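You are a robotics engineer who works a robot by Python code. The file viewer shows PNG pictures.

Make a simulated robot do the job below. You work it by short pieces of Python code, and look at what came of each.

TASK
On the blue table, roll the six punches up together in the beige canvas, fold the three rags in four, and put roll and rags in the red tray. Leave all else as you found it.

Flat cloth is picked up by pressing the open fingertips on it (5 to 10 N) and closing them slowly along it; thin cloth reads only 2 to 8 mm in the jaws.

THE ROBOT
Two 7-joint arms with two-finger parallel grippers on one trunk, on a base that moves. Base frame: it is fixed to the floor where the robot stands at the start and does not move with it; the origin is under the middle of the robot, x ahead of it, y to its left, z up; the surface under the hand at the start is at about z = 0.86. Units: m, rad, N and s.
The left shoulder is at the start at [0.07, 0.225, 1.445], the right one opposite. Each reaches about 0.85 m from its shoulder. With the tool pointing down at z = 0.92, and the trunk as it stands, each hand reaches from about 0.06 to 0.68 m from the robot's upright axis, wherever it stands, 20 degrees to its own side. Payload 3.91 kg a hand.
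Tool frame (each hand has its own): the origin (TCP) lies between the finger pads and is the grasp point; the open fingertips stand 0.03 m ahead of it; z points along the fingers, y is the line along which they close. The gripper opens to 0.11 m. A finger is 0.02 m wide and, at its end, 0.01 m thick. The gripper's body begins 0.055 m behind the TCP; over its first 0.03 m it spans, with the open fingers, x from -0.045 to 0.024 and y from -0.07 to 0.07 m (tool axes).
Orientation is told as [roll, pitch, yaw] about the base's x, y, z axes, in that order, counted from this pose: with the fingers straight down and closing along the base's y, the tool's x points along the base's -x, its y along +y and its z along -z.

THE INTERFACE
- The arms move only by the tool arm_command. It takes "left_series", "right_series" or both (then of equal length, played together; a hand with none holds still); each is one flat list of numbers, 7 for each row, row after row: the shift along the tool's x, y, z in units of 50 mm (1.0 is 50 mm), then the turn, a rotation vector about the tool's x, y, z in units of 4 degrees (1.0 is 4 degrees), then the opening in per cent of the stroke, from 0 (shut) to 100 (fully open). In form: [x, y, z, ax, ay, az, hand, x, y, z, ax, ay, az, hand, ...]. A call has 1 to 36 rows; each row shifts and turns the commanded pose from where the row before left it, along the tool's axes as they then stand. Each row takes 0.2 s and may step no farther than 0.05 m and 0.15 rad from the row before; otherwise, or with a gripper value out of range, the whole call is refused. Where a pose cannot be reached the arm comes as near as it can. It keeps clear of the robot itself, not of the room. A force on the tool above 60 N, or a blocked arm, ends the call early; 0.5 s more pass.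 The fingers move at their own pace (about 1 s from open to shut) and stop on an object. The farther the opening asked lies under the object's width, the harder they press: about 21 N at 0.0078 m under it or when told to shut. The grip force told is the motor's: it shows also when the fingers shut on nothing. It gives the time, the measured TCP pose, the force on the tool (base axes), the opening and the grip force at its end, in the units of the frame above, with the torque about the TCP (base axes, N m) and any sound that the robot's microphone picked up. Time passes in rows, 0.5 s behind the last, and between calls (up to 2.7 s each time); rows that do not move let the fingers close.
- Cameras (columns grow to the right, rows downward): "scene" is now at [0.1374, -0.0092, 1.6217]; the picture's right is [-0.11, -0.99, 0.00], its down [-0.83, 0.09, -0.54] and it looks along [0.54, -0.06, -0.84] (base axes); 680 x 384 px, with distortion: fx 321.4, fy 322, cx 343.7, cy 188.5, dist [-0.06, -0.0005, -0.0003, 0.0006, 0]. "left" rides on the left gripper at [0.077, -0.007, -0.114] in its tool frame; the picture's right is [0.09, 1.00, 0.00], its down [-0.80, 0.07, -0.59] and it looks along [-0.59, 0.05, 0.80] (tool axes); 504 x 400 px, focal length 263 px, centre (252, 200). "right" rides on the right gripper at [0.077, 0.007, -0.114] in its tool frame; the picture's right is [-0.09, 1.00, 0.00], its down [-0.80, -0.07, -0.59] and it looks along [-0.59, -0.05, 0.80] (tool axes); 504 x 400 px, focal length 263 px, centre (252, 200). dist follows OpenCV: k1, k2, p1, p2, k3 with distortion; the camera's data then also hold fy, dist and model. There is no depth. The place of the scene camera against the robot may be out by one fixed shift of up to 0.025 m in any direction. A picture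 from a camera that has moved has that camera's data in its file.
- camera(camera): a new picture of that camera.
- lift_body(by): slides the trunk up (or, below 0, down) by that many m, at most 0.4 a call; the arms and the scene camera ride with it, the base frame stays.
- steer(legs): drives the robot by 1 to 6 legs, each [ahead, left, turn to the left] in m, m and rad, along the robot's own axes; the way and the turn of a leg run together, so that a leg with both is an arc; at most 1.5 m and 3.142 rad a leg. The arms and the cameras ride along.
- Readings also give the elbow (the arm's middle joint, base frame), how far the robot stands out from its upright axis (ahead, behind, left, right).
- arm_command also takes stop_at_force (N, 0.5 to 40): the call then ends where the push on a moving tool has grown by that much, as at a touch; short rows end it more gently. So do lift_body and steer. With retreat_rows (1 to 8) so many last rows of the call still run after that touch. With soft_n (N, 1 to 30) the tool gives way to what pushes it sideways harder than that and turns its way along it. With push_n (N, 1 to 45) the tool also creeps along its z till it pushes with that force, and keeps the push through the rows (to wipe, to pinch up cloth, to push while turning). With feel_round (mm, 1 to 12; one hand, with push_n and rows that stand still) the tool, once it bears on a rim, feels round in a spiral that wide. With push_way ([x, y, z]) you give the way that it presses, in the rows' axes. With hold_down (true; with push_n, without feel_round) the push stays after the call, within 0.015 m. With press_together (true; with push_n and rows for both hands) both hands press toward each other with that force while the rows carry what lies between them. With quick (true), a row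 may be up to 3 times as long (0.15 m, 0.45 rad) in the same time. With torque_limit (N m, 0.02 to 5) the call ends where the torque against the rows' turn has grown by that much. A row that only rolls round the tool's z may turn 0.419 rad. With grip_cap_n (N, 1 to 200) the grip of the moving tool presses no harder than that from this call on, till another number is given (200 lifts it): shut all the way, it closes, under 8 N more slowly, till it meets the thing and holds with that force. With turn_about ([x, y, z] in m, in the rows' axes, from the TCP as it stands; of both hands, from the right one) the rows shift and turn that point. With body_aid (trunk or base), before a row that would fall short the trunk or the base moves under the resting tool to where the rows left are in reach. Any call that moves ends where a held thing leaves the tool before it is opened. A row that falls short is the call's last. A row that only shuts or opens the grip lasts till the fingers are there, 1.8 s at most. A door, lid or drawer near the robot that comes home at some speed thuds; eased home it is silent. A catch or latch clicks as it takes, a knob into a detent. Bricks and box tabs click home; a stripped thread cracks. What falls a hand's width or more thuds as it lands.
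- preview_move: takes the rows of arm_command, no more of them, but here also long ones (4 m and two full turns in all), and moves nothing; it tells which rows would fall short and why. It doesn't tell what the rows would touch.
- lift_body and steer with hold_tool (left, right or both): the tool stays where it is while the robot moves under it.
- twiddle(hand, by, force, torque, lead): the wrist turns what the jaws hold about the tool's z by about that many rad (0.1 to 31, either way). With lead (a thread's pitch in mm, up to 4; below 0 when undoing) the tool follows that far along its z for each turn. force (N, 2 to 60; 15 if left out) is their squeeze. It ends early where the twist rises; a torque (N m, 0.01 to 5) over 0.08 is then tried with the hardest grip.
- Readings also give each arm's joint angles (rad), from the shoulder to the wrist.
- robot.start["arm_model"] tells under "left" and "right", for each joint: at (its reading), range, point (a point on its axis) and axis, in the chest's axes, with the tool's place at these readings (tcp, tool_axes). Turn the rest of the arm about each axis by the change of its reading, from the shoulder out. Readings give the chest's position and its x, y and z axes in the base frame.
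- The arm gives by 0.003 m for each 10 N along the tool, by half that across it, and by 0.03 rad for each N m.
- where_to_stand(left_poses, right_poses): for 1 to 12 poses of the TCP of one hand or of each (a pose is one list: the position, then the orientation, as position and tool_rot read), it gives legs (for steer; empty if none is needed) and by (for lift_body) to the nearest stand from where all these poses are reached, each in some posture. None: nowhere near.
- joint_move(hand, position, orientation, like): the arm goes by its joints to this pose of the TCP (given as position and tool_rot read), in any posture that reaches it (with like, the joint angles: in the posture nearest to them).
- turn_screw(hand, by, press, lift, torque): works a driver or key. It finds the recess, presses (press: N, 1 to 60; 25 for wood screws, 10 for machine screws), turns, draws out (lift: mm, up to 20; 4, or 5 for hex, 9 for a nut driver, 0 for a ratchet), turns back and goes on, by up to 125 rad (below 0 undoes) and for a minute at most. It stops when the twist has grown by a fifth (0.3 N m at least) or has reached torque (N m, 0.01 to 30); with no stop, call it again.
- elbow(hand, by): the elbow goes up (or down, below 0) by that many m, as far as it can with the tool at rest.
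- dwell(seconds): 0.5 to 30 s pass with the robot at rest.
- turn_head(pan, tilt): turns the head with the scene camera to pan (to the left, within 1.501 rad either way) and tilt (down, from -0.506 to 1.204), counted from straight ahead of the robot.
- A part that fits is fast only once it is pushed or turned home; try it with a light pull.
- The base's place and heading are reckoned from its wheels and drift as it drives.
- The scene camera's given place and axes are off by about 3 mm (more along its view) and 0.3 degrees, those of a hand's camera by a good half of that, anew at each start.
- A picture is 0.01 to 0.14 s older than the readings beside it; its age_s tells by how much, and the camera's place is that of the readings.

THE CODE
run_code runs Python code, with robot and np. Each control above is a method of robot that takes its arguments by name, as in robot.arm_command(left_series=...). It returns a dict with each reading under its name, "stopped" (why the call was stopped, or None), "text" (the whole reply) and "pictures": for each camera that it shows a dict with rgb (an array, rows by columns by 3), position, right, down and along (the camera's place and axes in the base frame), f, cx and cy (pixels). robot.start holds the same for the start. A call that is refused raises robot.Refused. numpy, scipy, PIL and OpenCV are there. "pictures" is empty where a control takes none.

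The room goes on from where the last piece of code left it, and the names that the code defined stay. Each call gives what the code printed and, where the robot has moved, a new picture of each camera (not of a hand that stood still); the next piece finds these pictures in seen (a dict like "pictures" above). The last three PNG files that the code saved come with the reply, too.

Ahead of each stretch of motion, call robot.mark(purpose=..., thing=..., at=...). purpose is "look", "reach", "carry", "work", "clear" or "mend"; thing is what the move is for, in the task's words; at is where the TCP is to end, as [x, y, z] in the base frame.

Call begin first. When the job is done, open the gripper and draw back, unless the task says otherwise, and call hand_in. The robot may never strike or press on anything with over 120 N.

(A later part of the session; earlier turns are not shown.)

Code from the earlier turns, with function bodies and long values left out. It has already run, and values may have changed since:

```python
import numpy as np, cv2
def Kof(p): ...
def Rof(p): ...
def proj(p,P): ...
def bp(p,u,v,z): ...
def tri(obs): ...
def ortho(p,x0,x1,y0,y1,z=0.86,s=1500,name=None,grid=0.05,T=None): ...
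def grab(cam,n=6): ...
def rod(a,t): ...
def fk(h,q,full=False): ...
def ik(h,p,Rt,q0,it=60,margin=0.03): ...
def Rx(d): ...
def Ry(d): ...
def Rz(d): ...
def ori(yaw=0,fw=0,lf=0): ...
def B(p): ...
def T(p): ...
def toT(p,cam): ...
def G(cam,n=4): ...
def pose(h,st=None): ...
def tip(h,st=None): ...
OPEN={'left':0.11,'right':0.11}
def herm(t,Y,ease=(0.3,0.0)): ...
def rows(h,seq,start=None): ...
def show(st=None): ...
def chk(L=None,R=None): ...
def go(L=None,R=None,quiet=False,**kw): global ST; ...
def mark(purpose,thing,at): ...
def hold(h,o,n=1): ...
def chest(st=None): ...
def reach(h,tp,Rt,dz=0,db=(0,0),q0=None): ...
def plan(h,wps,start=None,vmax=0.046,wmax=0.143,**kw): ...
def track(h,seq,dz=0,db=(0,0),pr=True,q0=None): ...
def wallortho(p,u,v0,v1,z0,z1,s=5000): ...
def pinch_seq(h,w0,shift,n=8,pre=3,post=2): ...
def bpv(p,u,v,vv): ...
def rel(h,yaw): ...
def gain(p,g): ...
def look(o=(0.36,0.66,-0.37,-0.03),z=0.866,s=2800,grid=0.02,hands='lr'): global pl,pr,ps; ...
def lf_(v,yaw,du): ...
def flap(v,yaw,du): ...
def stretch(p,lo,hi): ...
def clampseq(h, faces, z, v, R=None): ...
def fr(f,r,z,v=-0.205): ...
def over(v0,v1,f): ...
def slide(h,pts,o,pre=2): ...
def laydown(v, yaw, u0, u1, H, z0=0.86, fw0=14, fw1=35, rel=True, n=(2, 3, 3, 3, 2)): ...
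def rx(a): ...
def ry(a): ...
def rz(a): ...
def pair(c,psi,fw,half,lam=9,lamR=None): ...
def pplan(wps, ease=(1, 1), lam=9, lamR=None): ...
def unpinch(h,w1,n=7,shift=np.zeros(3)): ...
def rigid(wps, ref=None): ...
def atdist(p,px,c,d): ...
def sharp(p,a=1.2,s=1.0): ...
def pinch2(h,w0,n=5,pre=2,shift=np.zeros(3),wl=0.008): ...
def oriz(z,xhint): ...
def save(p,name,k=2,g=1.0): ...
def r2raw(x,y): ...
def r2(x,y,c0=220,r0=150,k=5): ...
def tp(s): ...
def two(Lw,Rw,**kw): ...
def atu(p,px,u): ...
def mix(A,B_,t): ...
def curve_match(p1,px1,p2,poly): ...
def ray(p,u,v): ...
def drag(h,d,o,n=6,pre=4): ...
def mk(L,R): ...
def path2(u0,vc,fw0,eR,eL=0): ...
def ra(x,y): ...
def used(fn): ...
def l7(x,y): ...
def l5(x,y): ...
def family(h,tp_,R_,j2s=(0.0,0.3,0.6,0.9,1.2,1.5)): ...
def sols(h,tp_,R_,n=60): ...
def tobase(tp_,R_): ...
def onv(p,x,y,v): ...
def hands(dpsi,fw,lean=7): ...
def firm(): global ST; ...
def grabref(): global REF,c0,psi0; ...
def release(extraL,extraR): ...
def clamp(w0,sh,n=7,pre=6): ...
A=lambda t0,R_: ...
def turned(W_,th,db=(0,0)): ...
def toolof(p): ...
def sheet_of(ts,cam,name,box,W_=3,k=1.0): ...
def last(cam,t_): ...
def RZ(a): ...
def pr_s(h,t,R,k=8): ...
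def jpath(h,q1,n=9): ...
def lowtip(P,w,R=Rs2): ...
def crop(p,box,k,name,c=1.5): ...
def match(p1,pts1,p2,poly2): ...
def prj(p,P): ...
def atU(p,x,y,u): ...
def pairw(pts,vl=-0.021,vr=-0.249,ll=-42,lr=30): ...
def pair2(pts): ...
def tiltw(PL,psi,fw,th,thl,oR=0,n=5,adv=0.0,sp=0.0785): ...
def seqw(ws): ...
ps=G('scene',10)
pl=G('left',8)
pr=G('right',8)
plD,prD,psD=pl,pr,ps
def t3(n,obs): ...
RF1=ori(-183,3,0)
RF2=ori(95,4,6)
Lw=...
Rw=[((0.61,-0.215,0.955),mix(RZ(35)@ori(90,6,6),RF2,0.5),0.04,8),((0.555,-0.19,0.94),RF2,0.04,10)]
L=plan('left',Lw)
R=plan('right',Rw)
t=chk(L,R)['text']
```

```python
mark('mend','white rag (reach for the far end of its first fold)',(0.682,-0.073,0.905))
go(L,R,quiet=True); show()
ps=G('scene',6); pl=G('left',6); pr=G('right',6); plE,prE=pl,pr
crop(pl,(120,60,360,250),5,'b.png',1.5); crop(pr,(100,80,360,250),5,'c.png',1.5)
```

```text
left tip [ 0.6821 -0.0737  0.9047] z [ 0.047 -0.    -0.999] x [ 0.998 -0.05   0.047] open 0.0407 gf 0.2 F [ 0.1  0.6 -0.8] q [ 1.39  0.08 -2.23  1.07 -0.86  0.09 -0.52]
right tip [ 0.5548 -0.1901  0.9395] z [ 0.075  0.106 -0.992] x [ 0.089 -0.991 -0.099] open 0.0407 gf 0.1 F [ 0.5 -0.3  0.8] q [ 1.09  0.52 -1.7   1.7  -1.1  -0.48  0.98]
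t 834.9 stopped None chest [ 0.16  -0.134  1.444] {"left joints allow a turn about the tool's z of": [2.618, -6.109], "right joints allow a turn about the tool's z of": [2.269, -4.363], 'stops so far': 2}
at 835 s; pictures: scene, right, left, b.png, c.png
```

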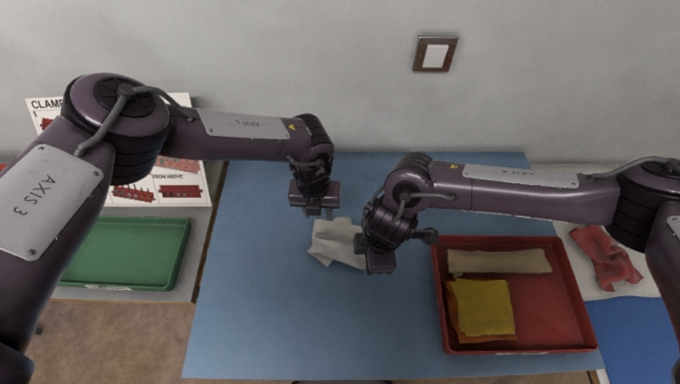

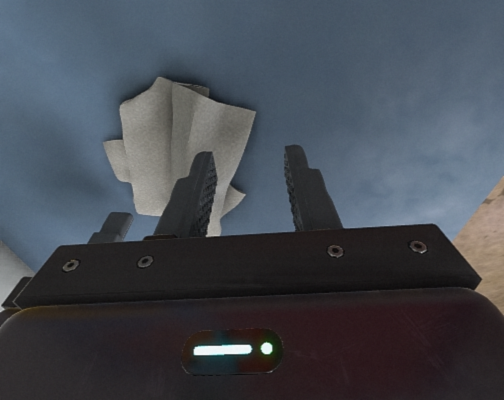

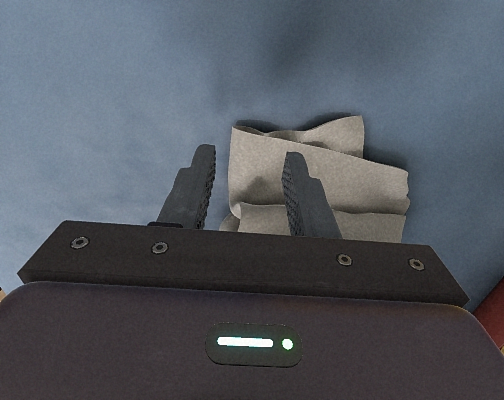

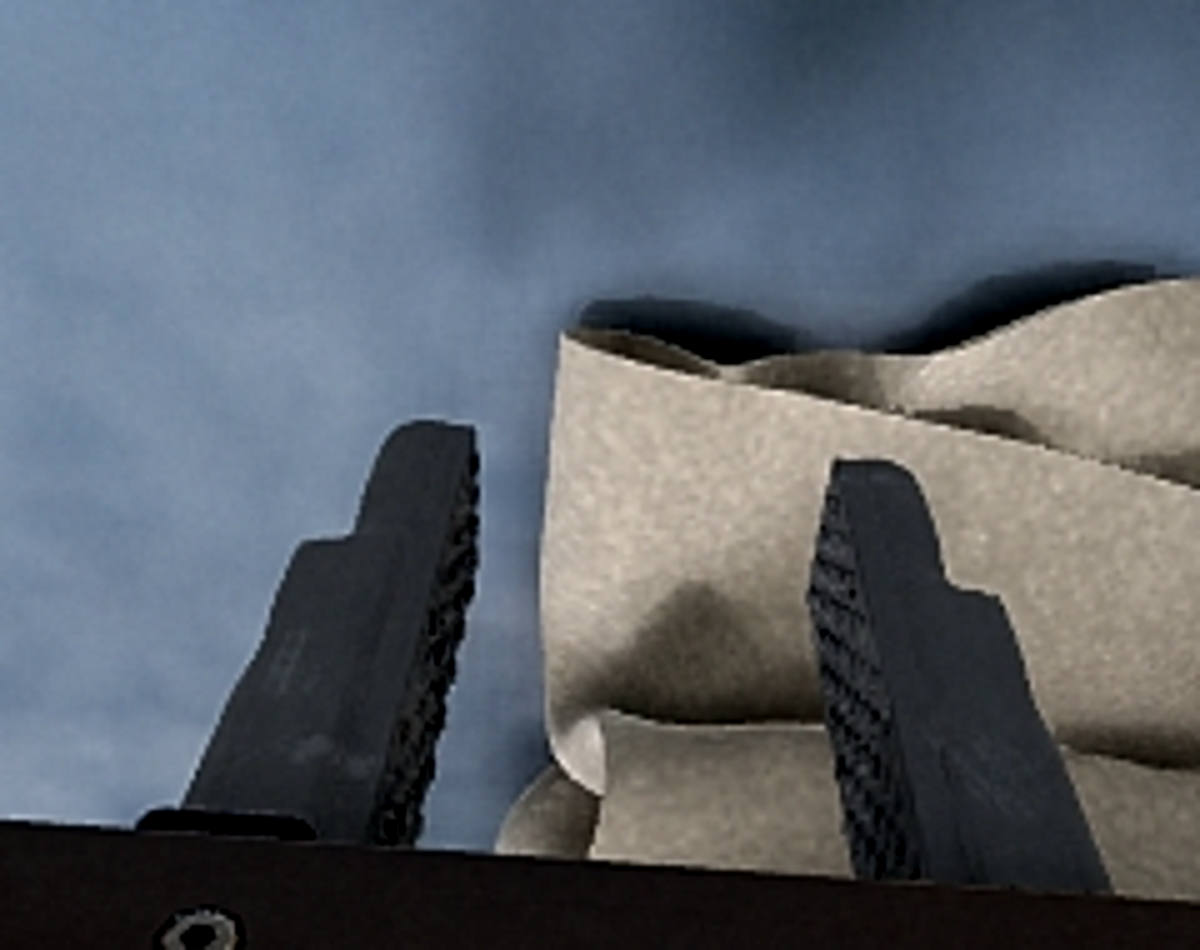

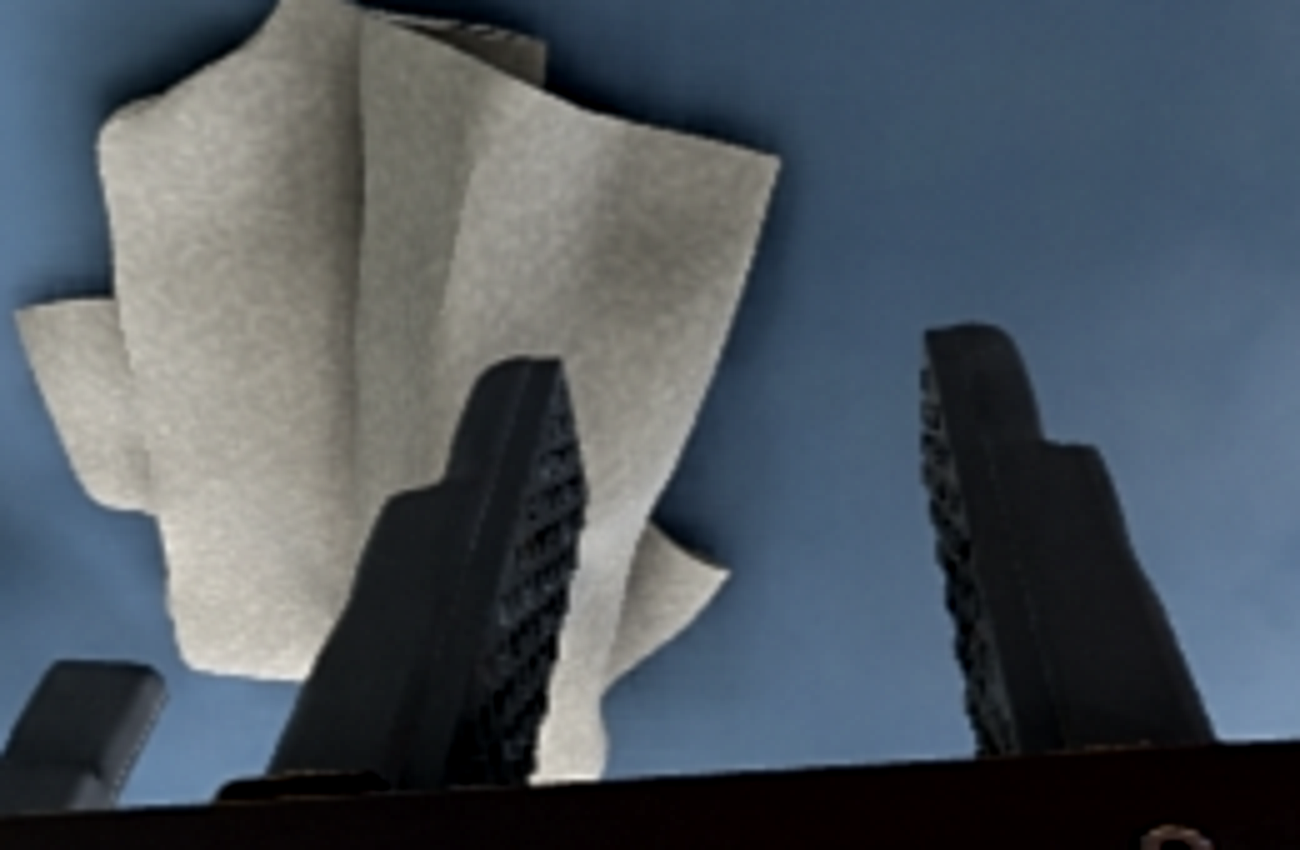

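```python
P1=t3('F1',[(plD,309.7,168),(plE,232.3,126.5)])
e=np.array(bp(plE,229.5,150,0.866)); print(np.round(e,4), np.round(bp(plE,228.3,172,0.87),4))
RF1=ori(-186,2,0); yv=RF1[:,1]; print(np.round(yv,3))
cF=np.array([0.6815,-0.0745,0.8665])
mark('mend','white rag (pinch the far end of its first fold)',cF)
go(plan('left',[(cF+[0,0,0.012],RF1,0.037,3),(cF,RF1,0.037,2)]),None,quiet=True)
go(pinch2('left',0.037,n=6,pre=3,shift=np.array([0.001,0.011,0])),None,quiet=True,push_n=7); show()
pl=G('left',4); crop(pl,(120,60,360,250),5,'b.png',1.5)
```

```text
F1 [ 0.6905 -0.0604  0.866 ] 1.2
[ 0.6727 -0.0574  0.866 ] [ 0.656  -0.0565  0.87  ]
[-0.104 -0.995 -0.004]
left tip [ 0.6831 -0.0644  0.8627] z [ 0.035 -0.001 -0.999] x [ 0.994 -0.106  0.035] open 0.0083 gf 3.6 F [ 0.9 -3.2  7.5] q [ 1.26  0.04 -2.22  0.87 -0.84  0.11 -0.68]
right tip [ 0.5543 -0.1898  0.94  ] z [ 0.077  0.107 -0.991] x [ 0.089 -0.991 -0.1  ] open 0.0407 gf 0.0 F [ 0.3 -0.   1. ] q [ 1.09  0.52 -1.7   1.69 -1.1  -0.48  0.98]
t 839.7 stopped None chest [ 0.158 -0.135  1.443] {'left_mean force': [0.61, -2.47, 6.64], 'right_mean force': [0.32, -0.01, 0.99], "left joints allow a turn about the tool's z of": [2.618, -5.934], 'stops so far': 2}
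at 840 s; pictures: scene, left, b.png
```

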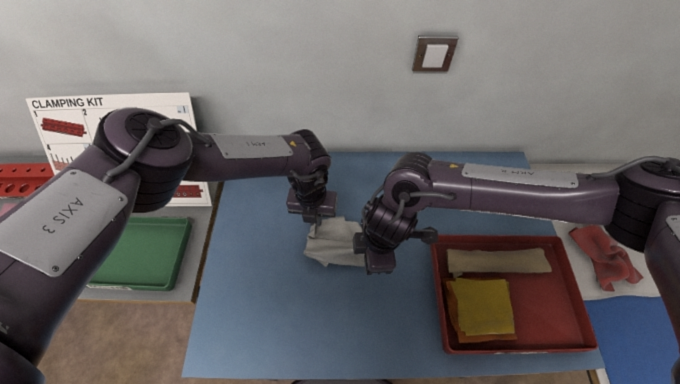

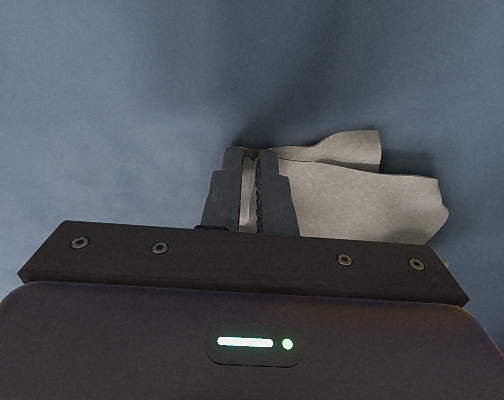

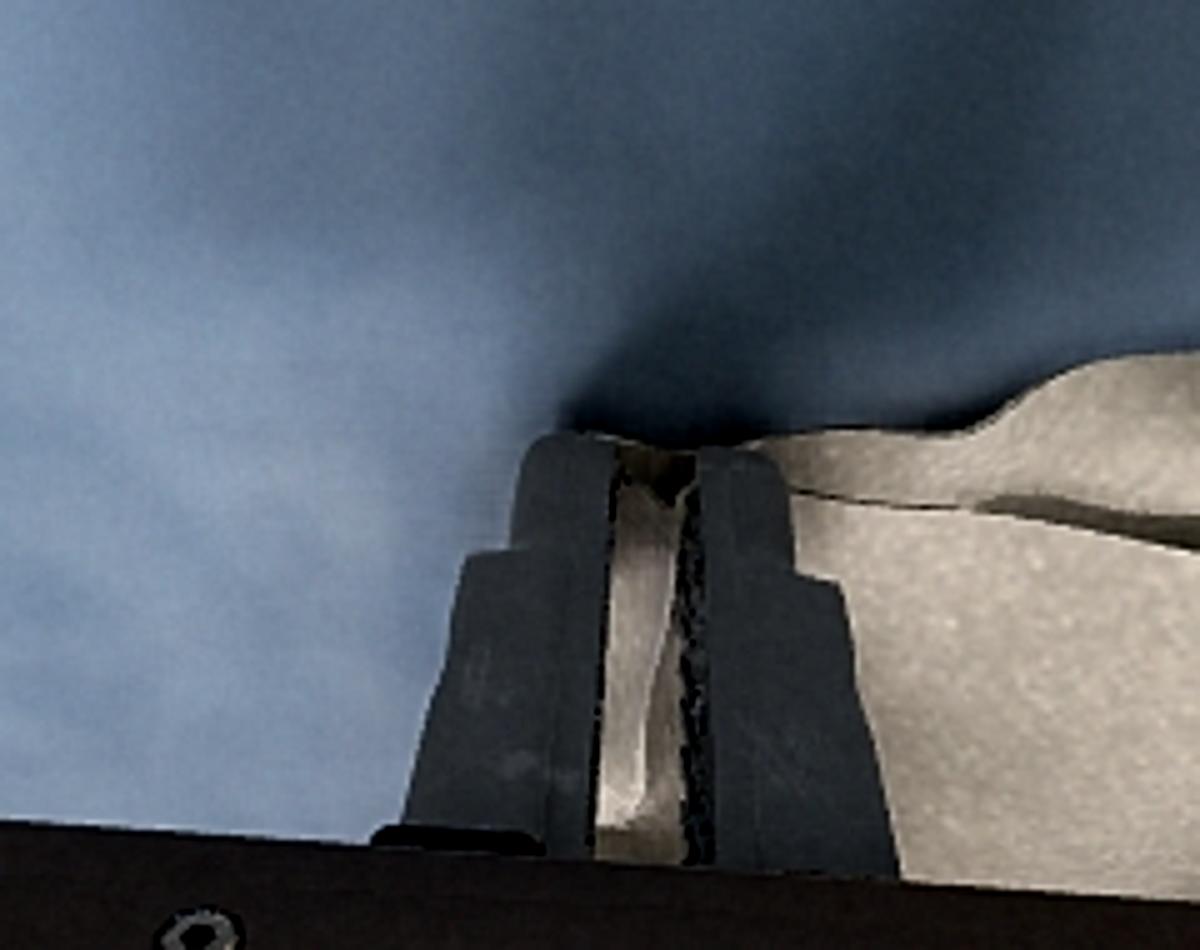

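```python
s_=[0,0,0,0,0,0,3.0, 0,0,-0.06,0,0,0,0, 0,0,0,0,0,0,0, 0,0,0,0,0,0,0]
ST=robot.arm_command(left_series=s_); OPEN['left']=0.0; show()
pl=G('left',4); crop(pl,(190,110,340,250),7,'b.png',1.3)
```

```text
left tip [ 0.6831 -0.0628  0.8631] z [ 0.04  -0.004 -0.999] x [ 0.994 -0.106  0.04 ] open 0.0025 gf 20.9 F [ 0.4 -0.8  2.7] q [ 1.26  0.06 -2.22  0.9  -0.83  0.09 -0.68]
right tip [ 0.5549 -0.1896  0.9398] z [ 0.077  0.107 -0.991] x [ 0.089 -0.991 -0.1  ] open 0.0407 gf 0.1 F [ 0.3 -0.   1. ] q [ 1.09  0.52 -1.7   1.69 -1.1  -0.48  0.98]
t 841.1 stopped None chest [ 0.159 -0.135  1.443] {'left_mean force': [0.76, -0.61, 2.68], 'right_mean force': [0.35, 0.05, 1.01], "left joints allow a turn about the tool's z of": [2.618, -5.934], 'stops so far': 2}
at 841 s; pictures: scene, left, b.png
```

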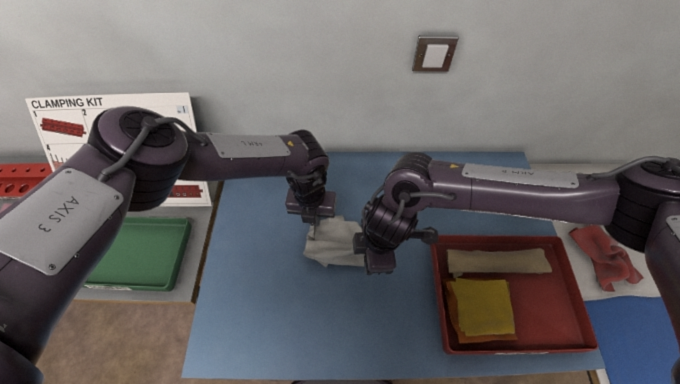

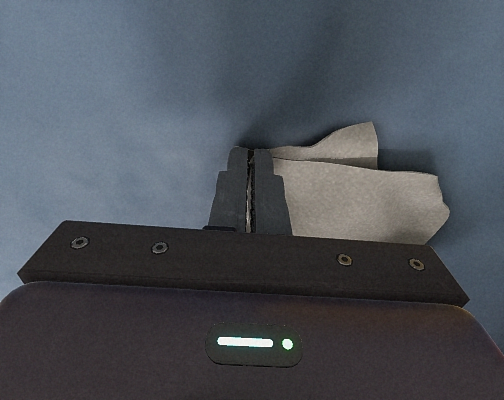

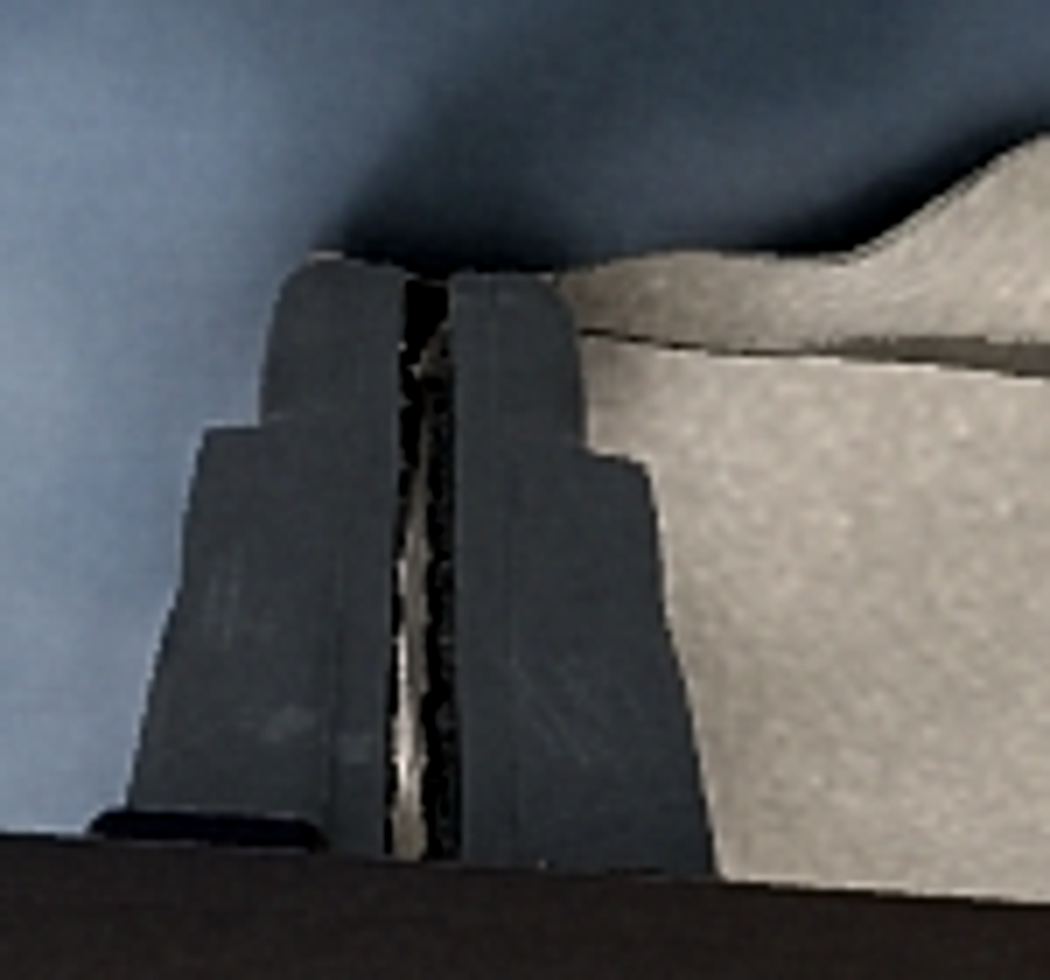

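```python
Lw=[((0.688,-0.052,0.895),ori(-180,2,-3),0,4),((0.70,0.035,0.935),ori(-135,5,-10),0,9)]
Rw=[((0.555,-0.188,0.94),RF2,0.04,4),((0.555,-0.15,0.935),RF2,0.04,9)]
L=plan('left',Lw); R=plan('right',Rw)
mark('mend','white rag (draw the heap open)',Lw[-1][0])
go(L,R,quiet=True); show()
look(o=(0.48,0.78,-0.26,0.10),z=0.866,s=2800,hands='r')
```

```text
left tip [0.6995 0.0355 0.9344] z [ 0.087 -0.17  -0.982] x [ 0.707  0.705 -0.059] open 0.0023 gf 21.5 F [-0.3 -1.8 -3. ] q [ 1.3   0.58 -1.89  1.26 -0.88 -0.01 -0.09]
right tip [ 0.5553 -0.1492  0.9344] z [ 0.066  0.106 -0.992] x [ 0.087 -0.991 -0.1  ] open 0.0407 gf 0.0 F [ 1.  -0.4  0.4] q [ 1.08  0.39 -1.69  1.6  -1.12 -0.48  1.02]
t 844.9 stopped None chest [ 0.159 -0.133  1.443] {"left joints allow a turn about the tool's z of": [3.316, -5.585], "right joints allow a turn about the tool's z of": [2.269, -4.538], 'stops so far': 2}
at 845 s; pictures: scene, right, left, o.png, r.png
```

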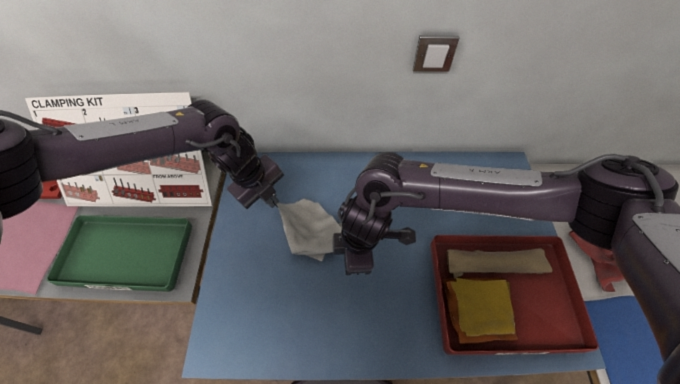

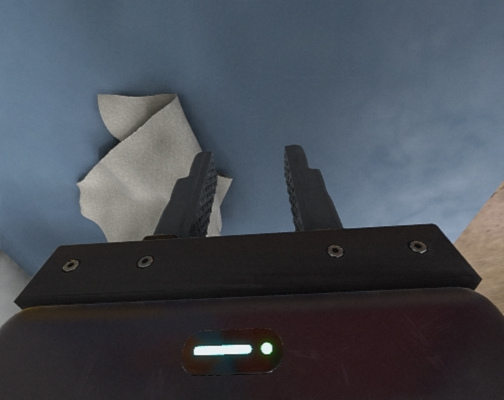

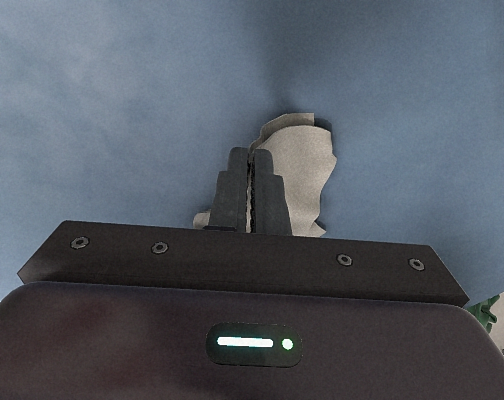

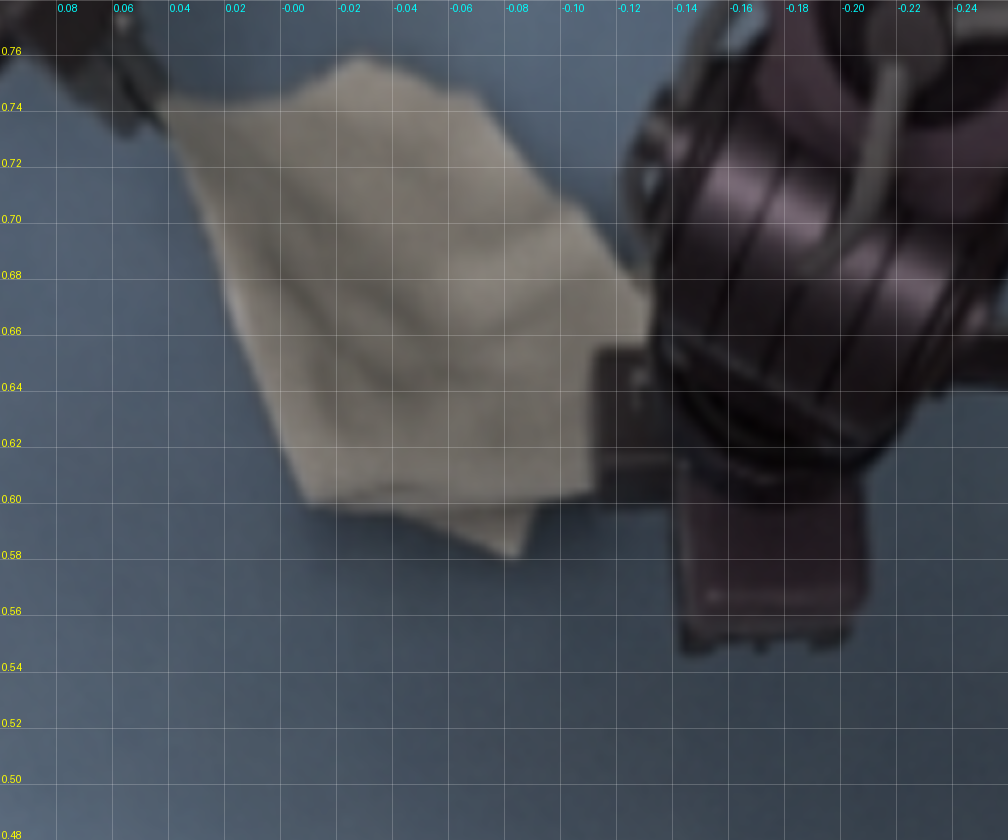

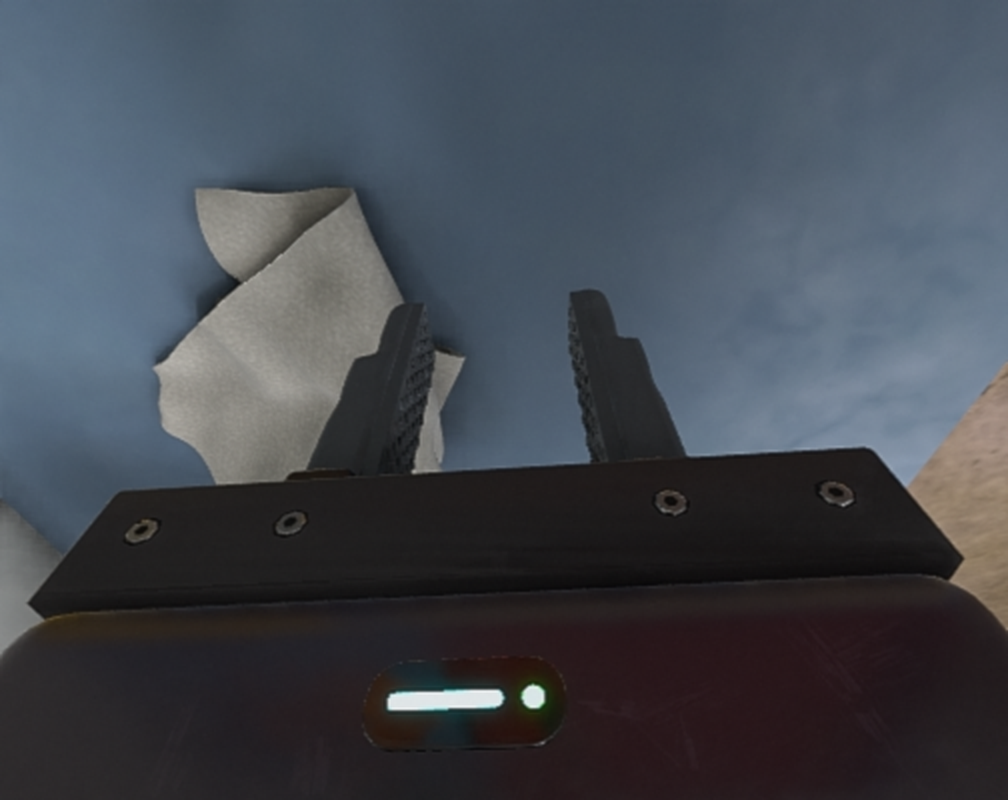

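```python
Lw=[((0.69,0.03,0.99),ori(-130,6,-10),0,4),((0.68,0.03,1.045),ori(-125,8,-12),0,4)]
L=plan('left',Lw)
mark('mend','white rag (draw the heap open)',Lw[-1][0])
go(L,None,quiet=True); show()
look(o=(0.48,0.78,-0.26,0.10),z=0.866,s=2800,hands='r')
```

```text
left tip [0.68   0.0294 1.0453] z [ 0.134 -0.199 -0.971] x [ 0.562  0.822 -0.091] open 0.0023 gf 20.8 F [-0.7 -0.3 -1.9] q [ 1.45  0.78 -1.77  1.63 -1.05 -0.07  0.23]
right tip [ 0.5553 -0.1492  0.9344] z [ 0.066  0.106 -0.992] x [ 0.087 -0.991 -0.1  ] open 0.0407 gf 0.0 F [ 0.9 -0.2  0.5] q [ 1.08  0.39 -1.69  1.59 -1.12 -0.48  1.01]
t 846.8 stopped None chest [ 0.159 -0.133  1.444] {"left joints allow a turn about the tool's z of": [3.491, -2.967], 'stops so far': 2}
at 848 s; pictures: scene, left, o.png, r.png
```

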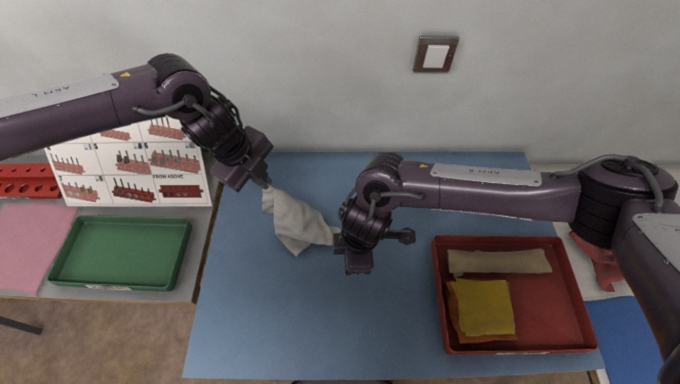

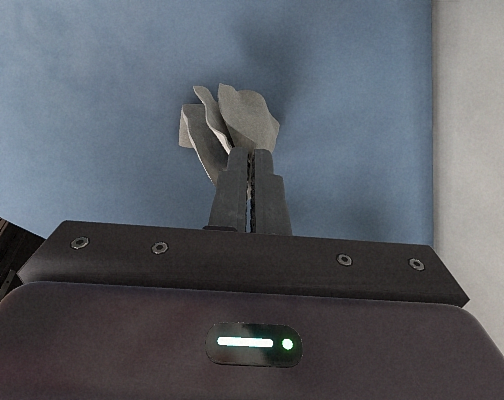

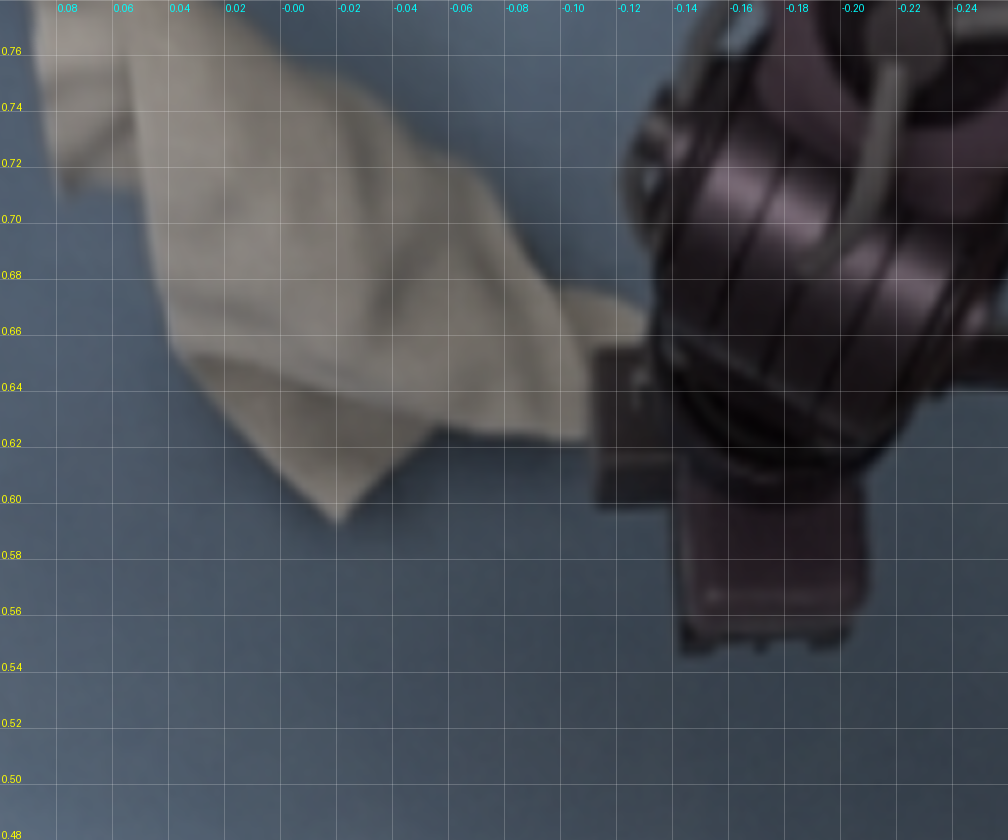

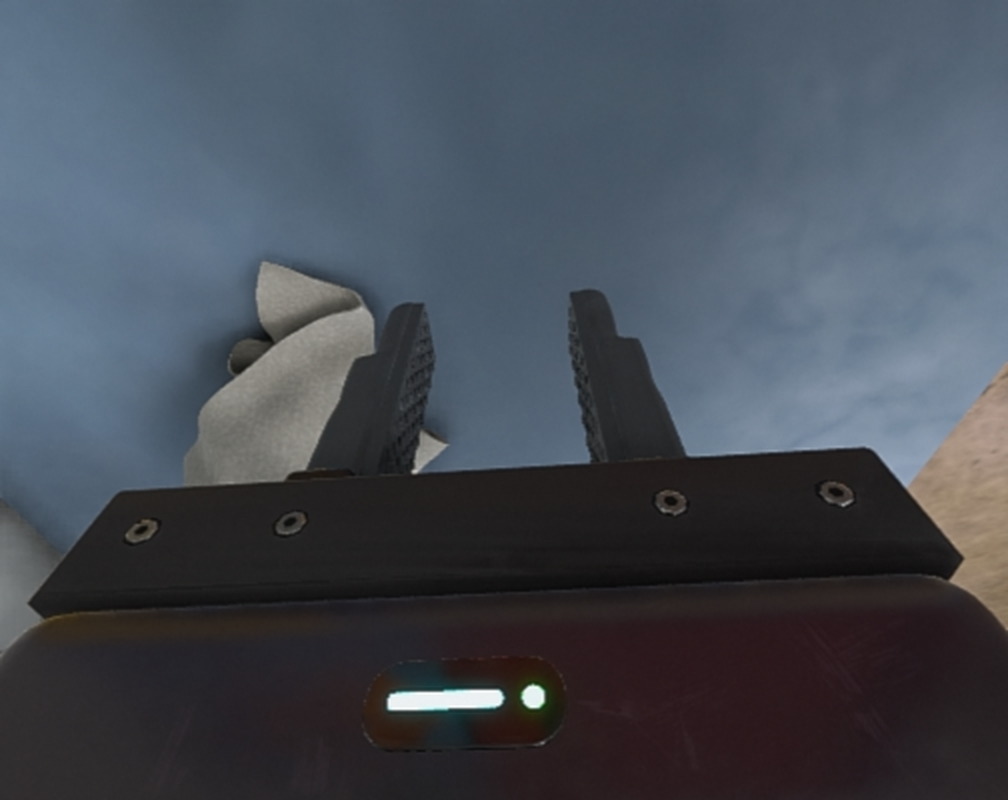

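```python
RF2=RZ(-45)@ori(90,0,8)
Rw=[((0.575,-0.07,0.92),mix(ori(95,4,6),RF2,0.65),0.032,5),((0.598,-0.012,0.893),RF2,0.03,5)]
R=plan('right',Rw); t=chk(None,R)['text']; print('short' in t, np.round(np.array(track('right',R,pr=False))[-1],2))
if 'short' not in t:
    mark('mend','white rag (reach for the near end of its first fold)',Rw[-1][0])
    go(None,R,quiet=True); show()
    pr=G('right',6); prF=pr; crop(pr,(150,70,390,250),5,'c.png',1.5)
```

```text
right 10 rows; max step 0.019 m 0.124 rad
every row is in reach
False [ 0.93 -0.13 -1.53  0.89 -1.05 -0.57  1.6   0.01]
left tip [0.6802 0.03   1.0449] z [ 0.134 -0.199 -0.971] x [ 0.564  0.821 -0.091] open 0.0023 gf 20.5 F [ 0.9 -0.4 -1.8] q [ 1.45  0.78 -1.77  1.63 -1.05 -0.07  0.23]
right tip [ 0.5979 -0.0123  0.8926] z [ 0.099  0.096 -0.99 ] x [-0.701 -0.7   -0.138] open 0.0307 gf 0.0 F [ 0.8 -1.6  0.2] q [ 0.91 -0.12 -1.51  0.91 -1.06 -0.6   1.6 ]
t 851.0 stopped None chest [ 0.159 -0.131  1.444] {"right joints allow a turn about the tool's z of": [2.269, -3.142], 'stops so far': 2}
at 851 s; pictures: scene, right, c.png
```

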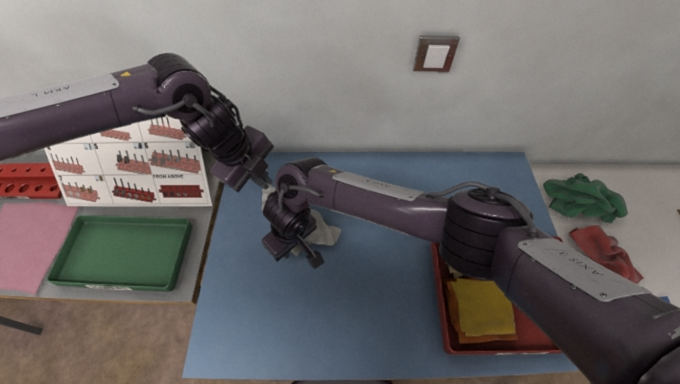

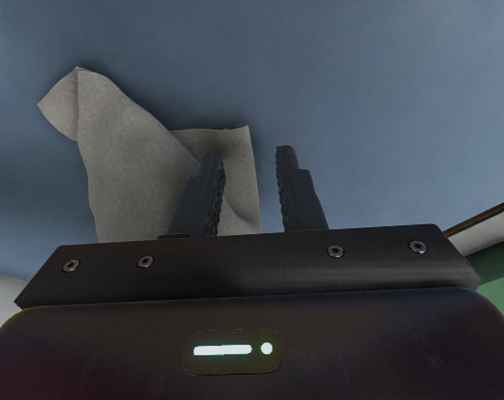

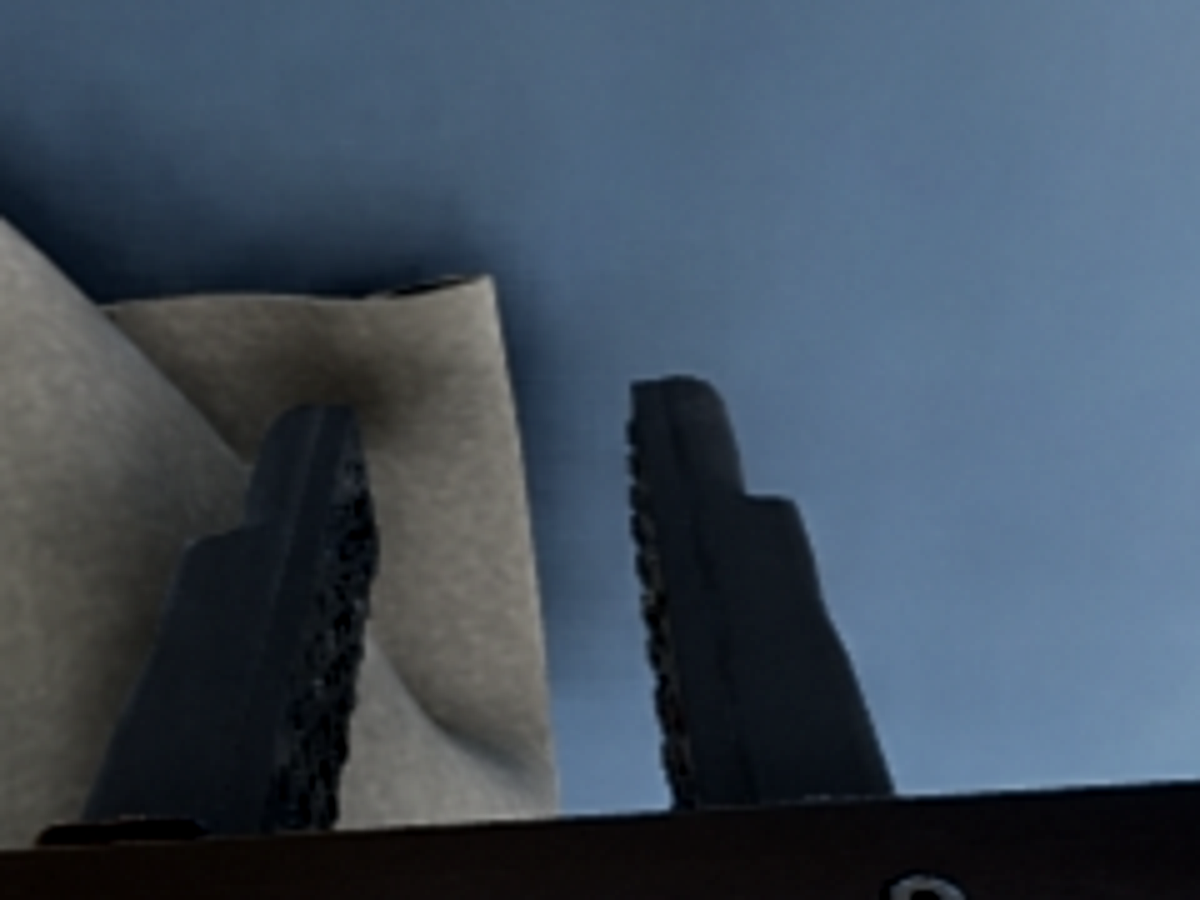

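```python
for nm,(x,y) in dict(F2=(248.3,125),e1=(254,160),e2=(259.5,205),h=(215,130),h2=(171,131),r1=(199,162),r2=(226,203)).items(): print(nm,[np.round(bp(pr,x,y,z),4).tolist() for z in (0.865,0.875,0.89)])
```

```text
F2 [[0.5924, -0.0198, 0.865], [0.5882, -0.0232, 0.875], [0.5819, -0.0284, 0.89]]
e1 [[0.6117, 0.0015, 0.865], [0.6063, -0.0033, 0.875], [0.5982, -0.0104, 0.89]]
e2 [[0.645, 0.036, 0.865], [0.6376, 0.0291, 0.875], [0.6264, 0.0187, 0.89]]
h [[0.6096, -0.0348, 0.865], [0.6043, -0.0373, 0.875], [0.5964, -0.0411, 0.89]]
h2 [[0.6291, -0.0572, 0.865], [0.6226, -0.0584, 0.875], [0.6129, -0.06, 0.89]]
r1 [[0.6391, -0.029, 0.865], [0.632, -0.0318, 0.875], [0.6213, -0.0362, 0.89]]
r2 [[0.6614, 0.012, 0.865], [0.6529, 0.0066, 0.875], [0.6402, -0.0016, 0.89]]
at 851 s; pictures: none, as the robot has not moved
```

```python
F2=np.array([0.5924,-0.0198,0]); e=np.array([0.67,0.742,0]); nn=np.array([0.742,-0.67,0]); Z=np.array([0,0,1.0])
RF2=RZ(-42)@ori(90,0,4)
cF=F2+0.013*e+0.012*nn+0.8665*Z
mark('mend','white rag (pinch the near end of its first fold)',cF)
go(None,plan('right',[(cF-0.011*nn+0.008*Z,RF2,0.031,3),(cF+0.003*Z,RF2,0.031,2),(cF,RF2,0.031,1)]),quiet=True)
go(None,pinch2('right',0.031,n=5,pre=3,shift=-0.009*nn),quiet=True,push_n=7); show()
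pr=G('right',4); crop(pr,(150,70,390,250),5,'c.png',1.5)
```

```text
left tip [0.6799 0.0299 1.045 ] z [ 0.134 -0.199 -0.971] x [ 0.564  0.821 -0.091] open 0.0023 gf 21.4 F [ 0.  -0.9 -1.6] q [ 1.45  0.78 -1.77  1.63 -1.05 -0.07  0.23]
right tip [ 0.605  -0.0124  0.8626] z [ 0.049  0.047 -0.998] x [-0.669 -0.74  -0.068] open 0.0108 gf 20.6 F [ 0.9 -0.8  7.7] q [ 0.91 -0.28 -1.53  0.57 -1.02 -0.51  1.41]
t 856.2 stopped None chest [ 0.159 -0.132  1.444] {'left_mean force': [0.25, -0.86, -1.69], 'right_mean force': [1.44, -0.49, 7.61], "right joints allow a turn about the tool's z of": [1.92, -1.222], 'stops so far': 2}
at 856 s; pictures: scene, right, c.png
```

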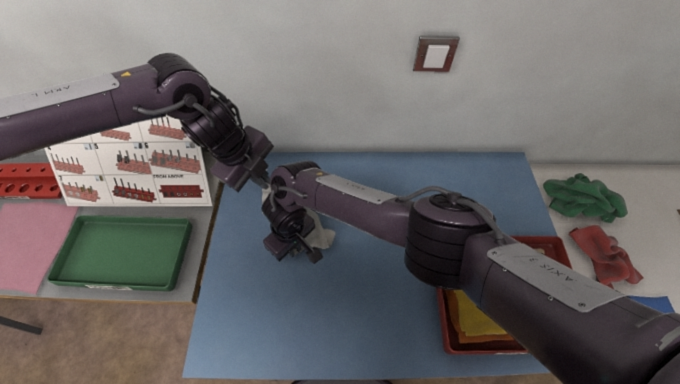

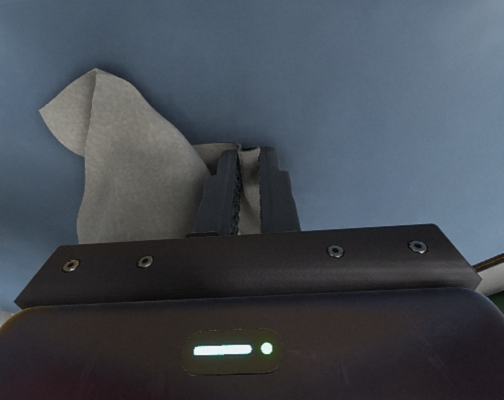

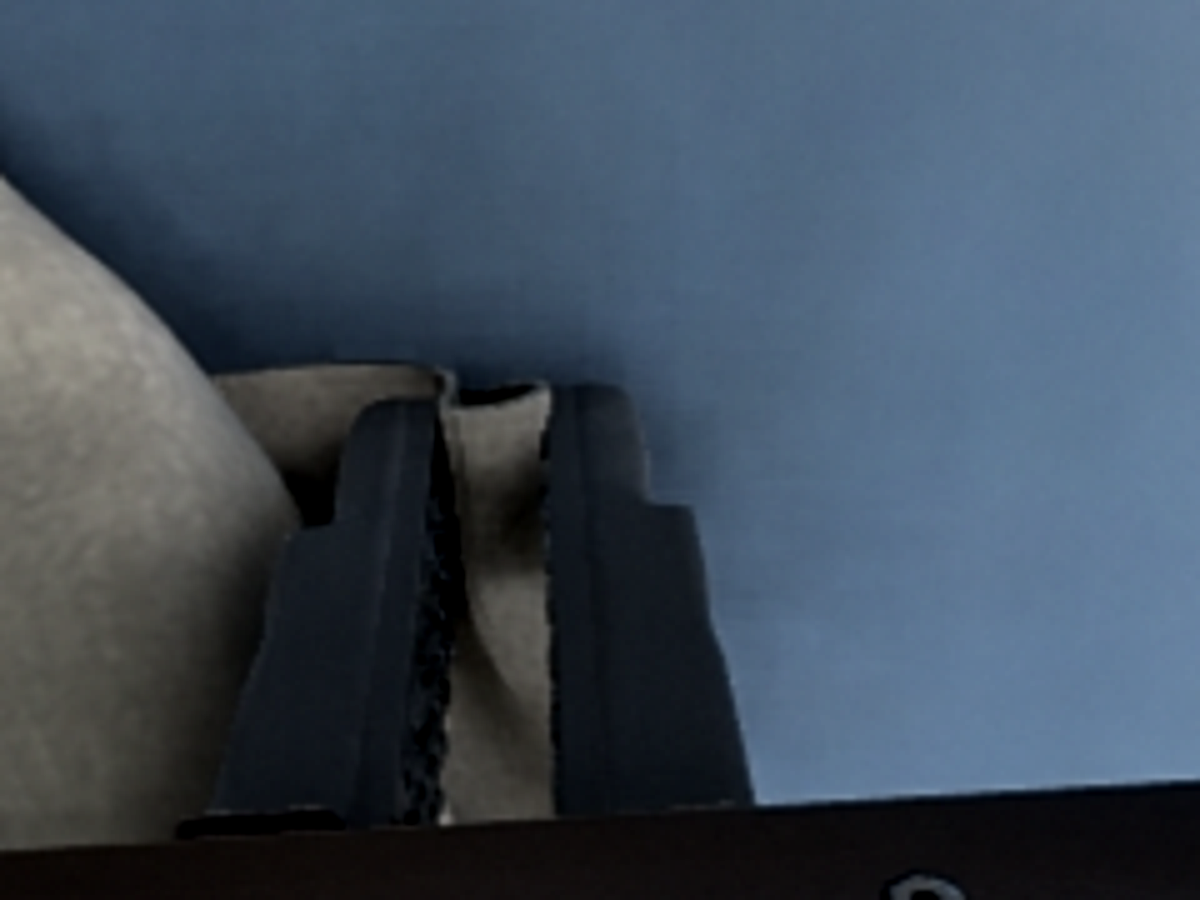

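```python
T=None if False else globals().get('T')
p0=tip('right'); p0[2]=0.8665
c2=p0+0.0075*nn
go(None,plan('right',[(p0+0.002*nn,RF2,0.016,1),(c2+0.001*Z,RF2,0.027,2),(c2-0.001*Z,RF2,0.027,1)]),quiet=True)
go(None,pinch2('right',0.027,n=4,pre=3,shift=-0.008*nn),quiet=True,push_n=7); show()
pr=G('right',4); crop(pr,(150,70,390,250),5,'c.png',1.5)
```

```text
left tip [0.6802 0.03   1.045 ] z [ 0.134 -0.199 -0.971] x [ 0.562  0.822 -0.091] open 0.0023 gf 20.7 F [-2.1 -0.7 -1.8] q [ 1.45  0.78 -1.77  1.63 -1.05 -0.07  0.23]
right tip [ 0.6046 -0.0116  0.8627] z [ 0.05   0.052 -0.997] x [-0.666 -0.742 -0.072] open 0.0101 gf 21.2 F [ 1.3 -0.4  6.5] q [ 0.9  -0.27 -1.53  0.58 -1.02 -0.51  1.4 ]
t 859.9 stopped None chest [ 0.159 -0.132  1.444] {'left_mean force': [-1.73, -1.49, -1.8], 'right_mean force': [1.32, -0.05, 6.68], "right joints allow a turn about the tool's z of": [1.222, 0.0], 'stops so far': 2}
at 860 s; pictures: scene, c.png
```

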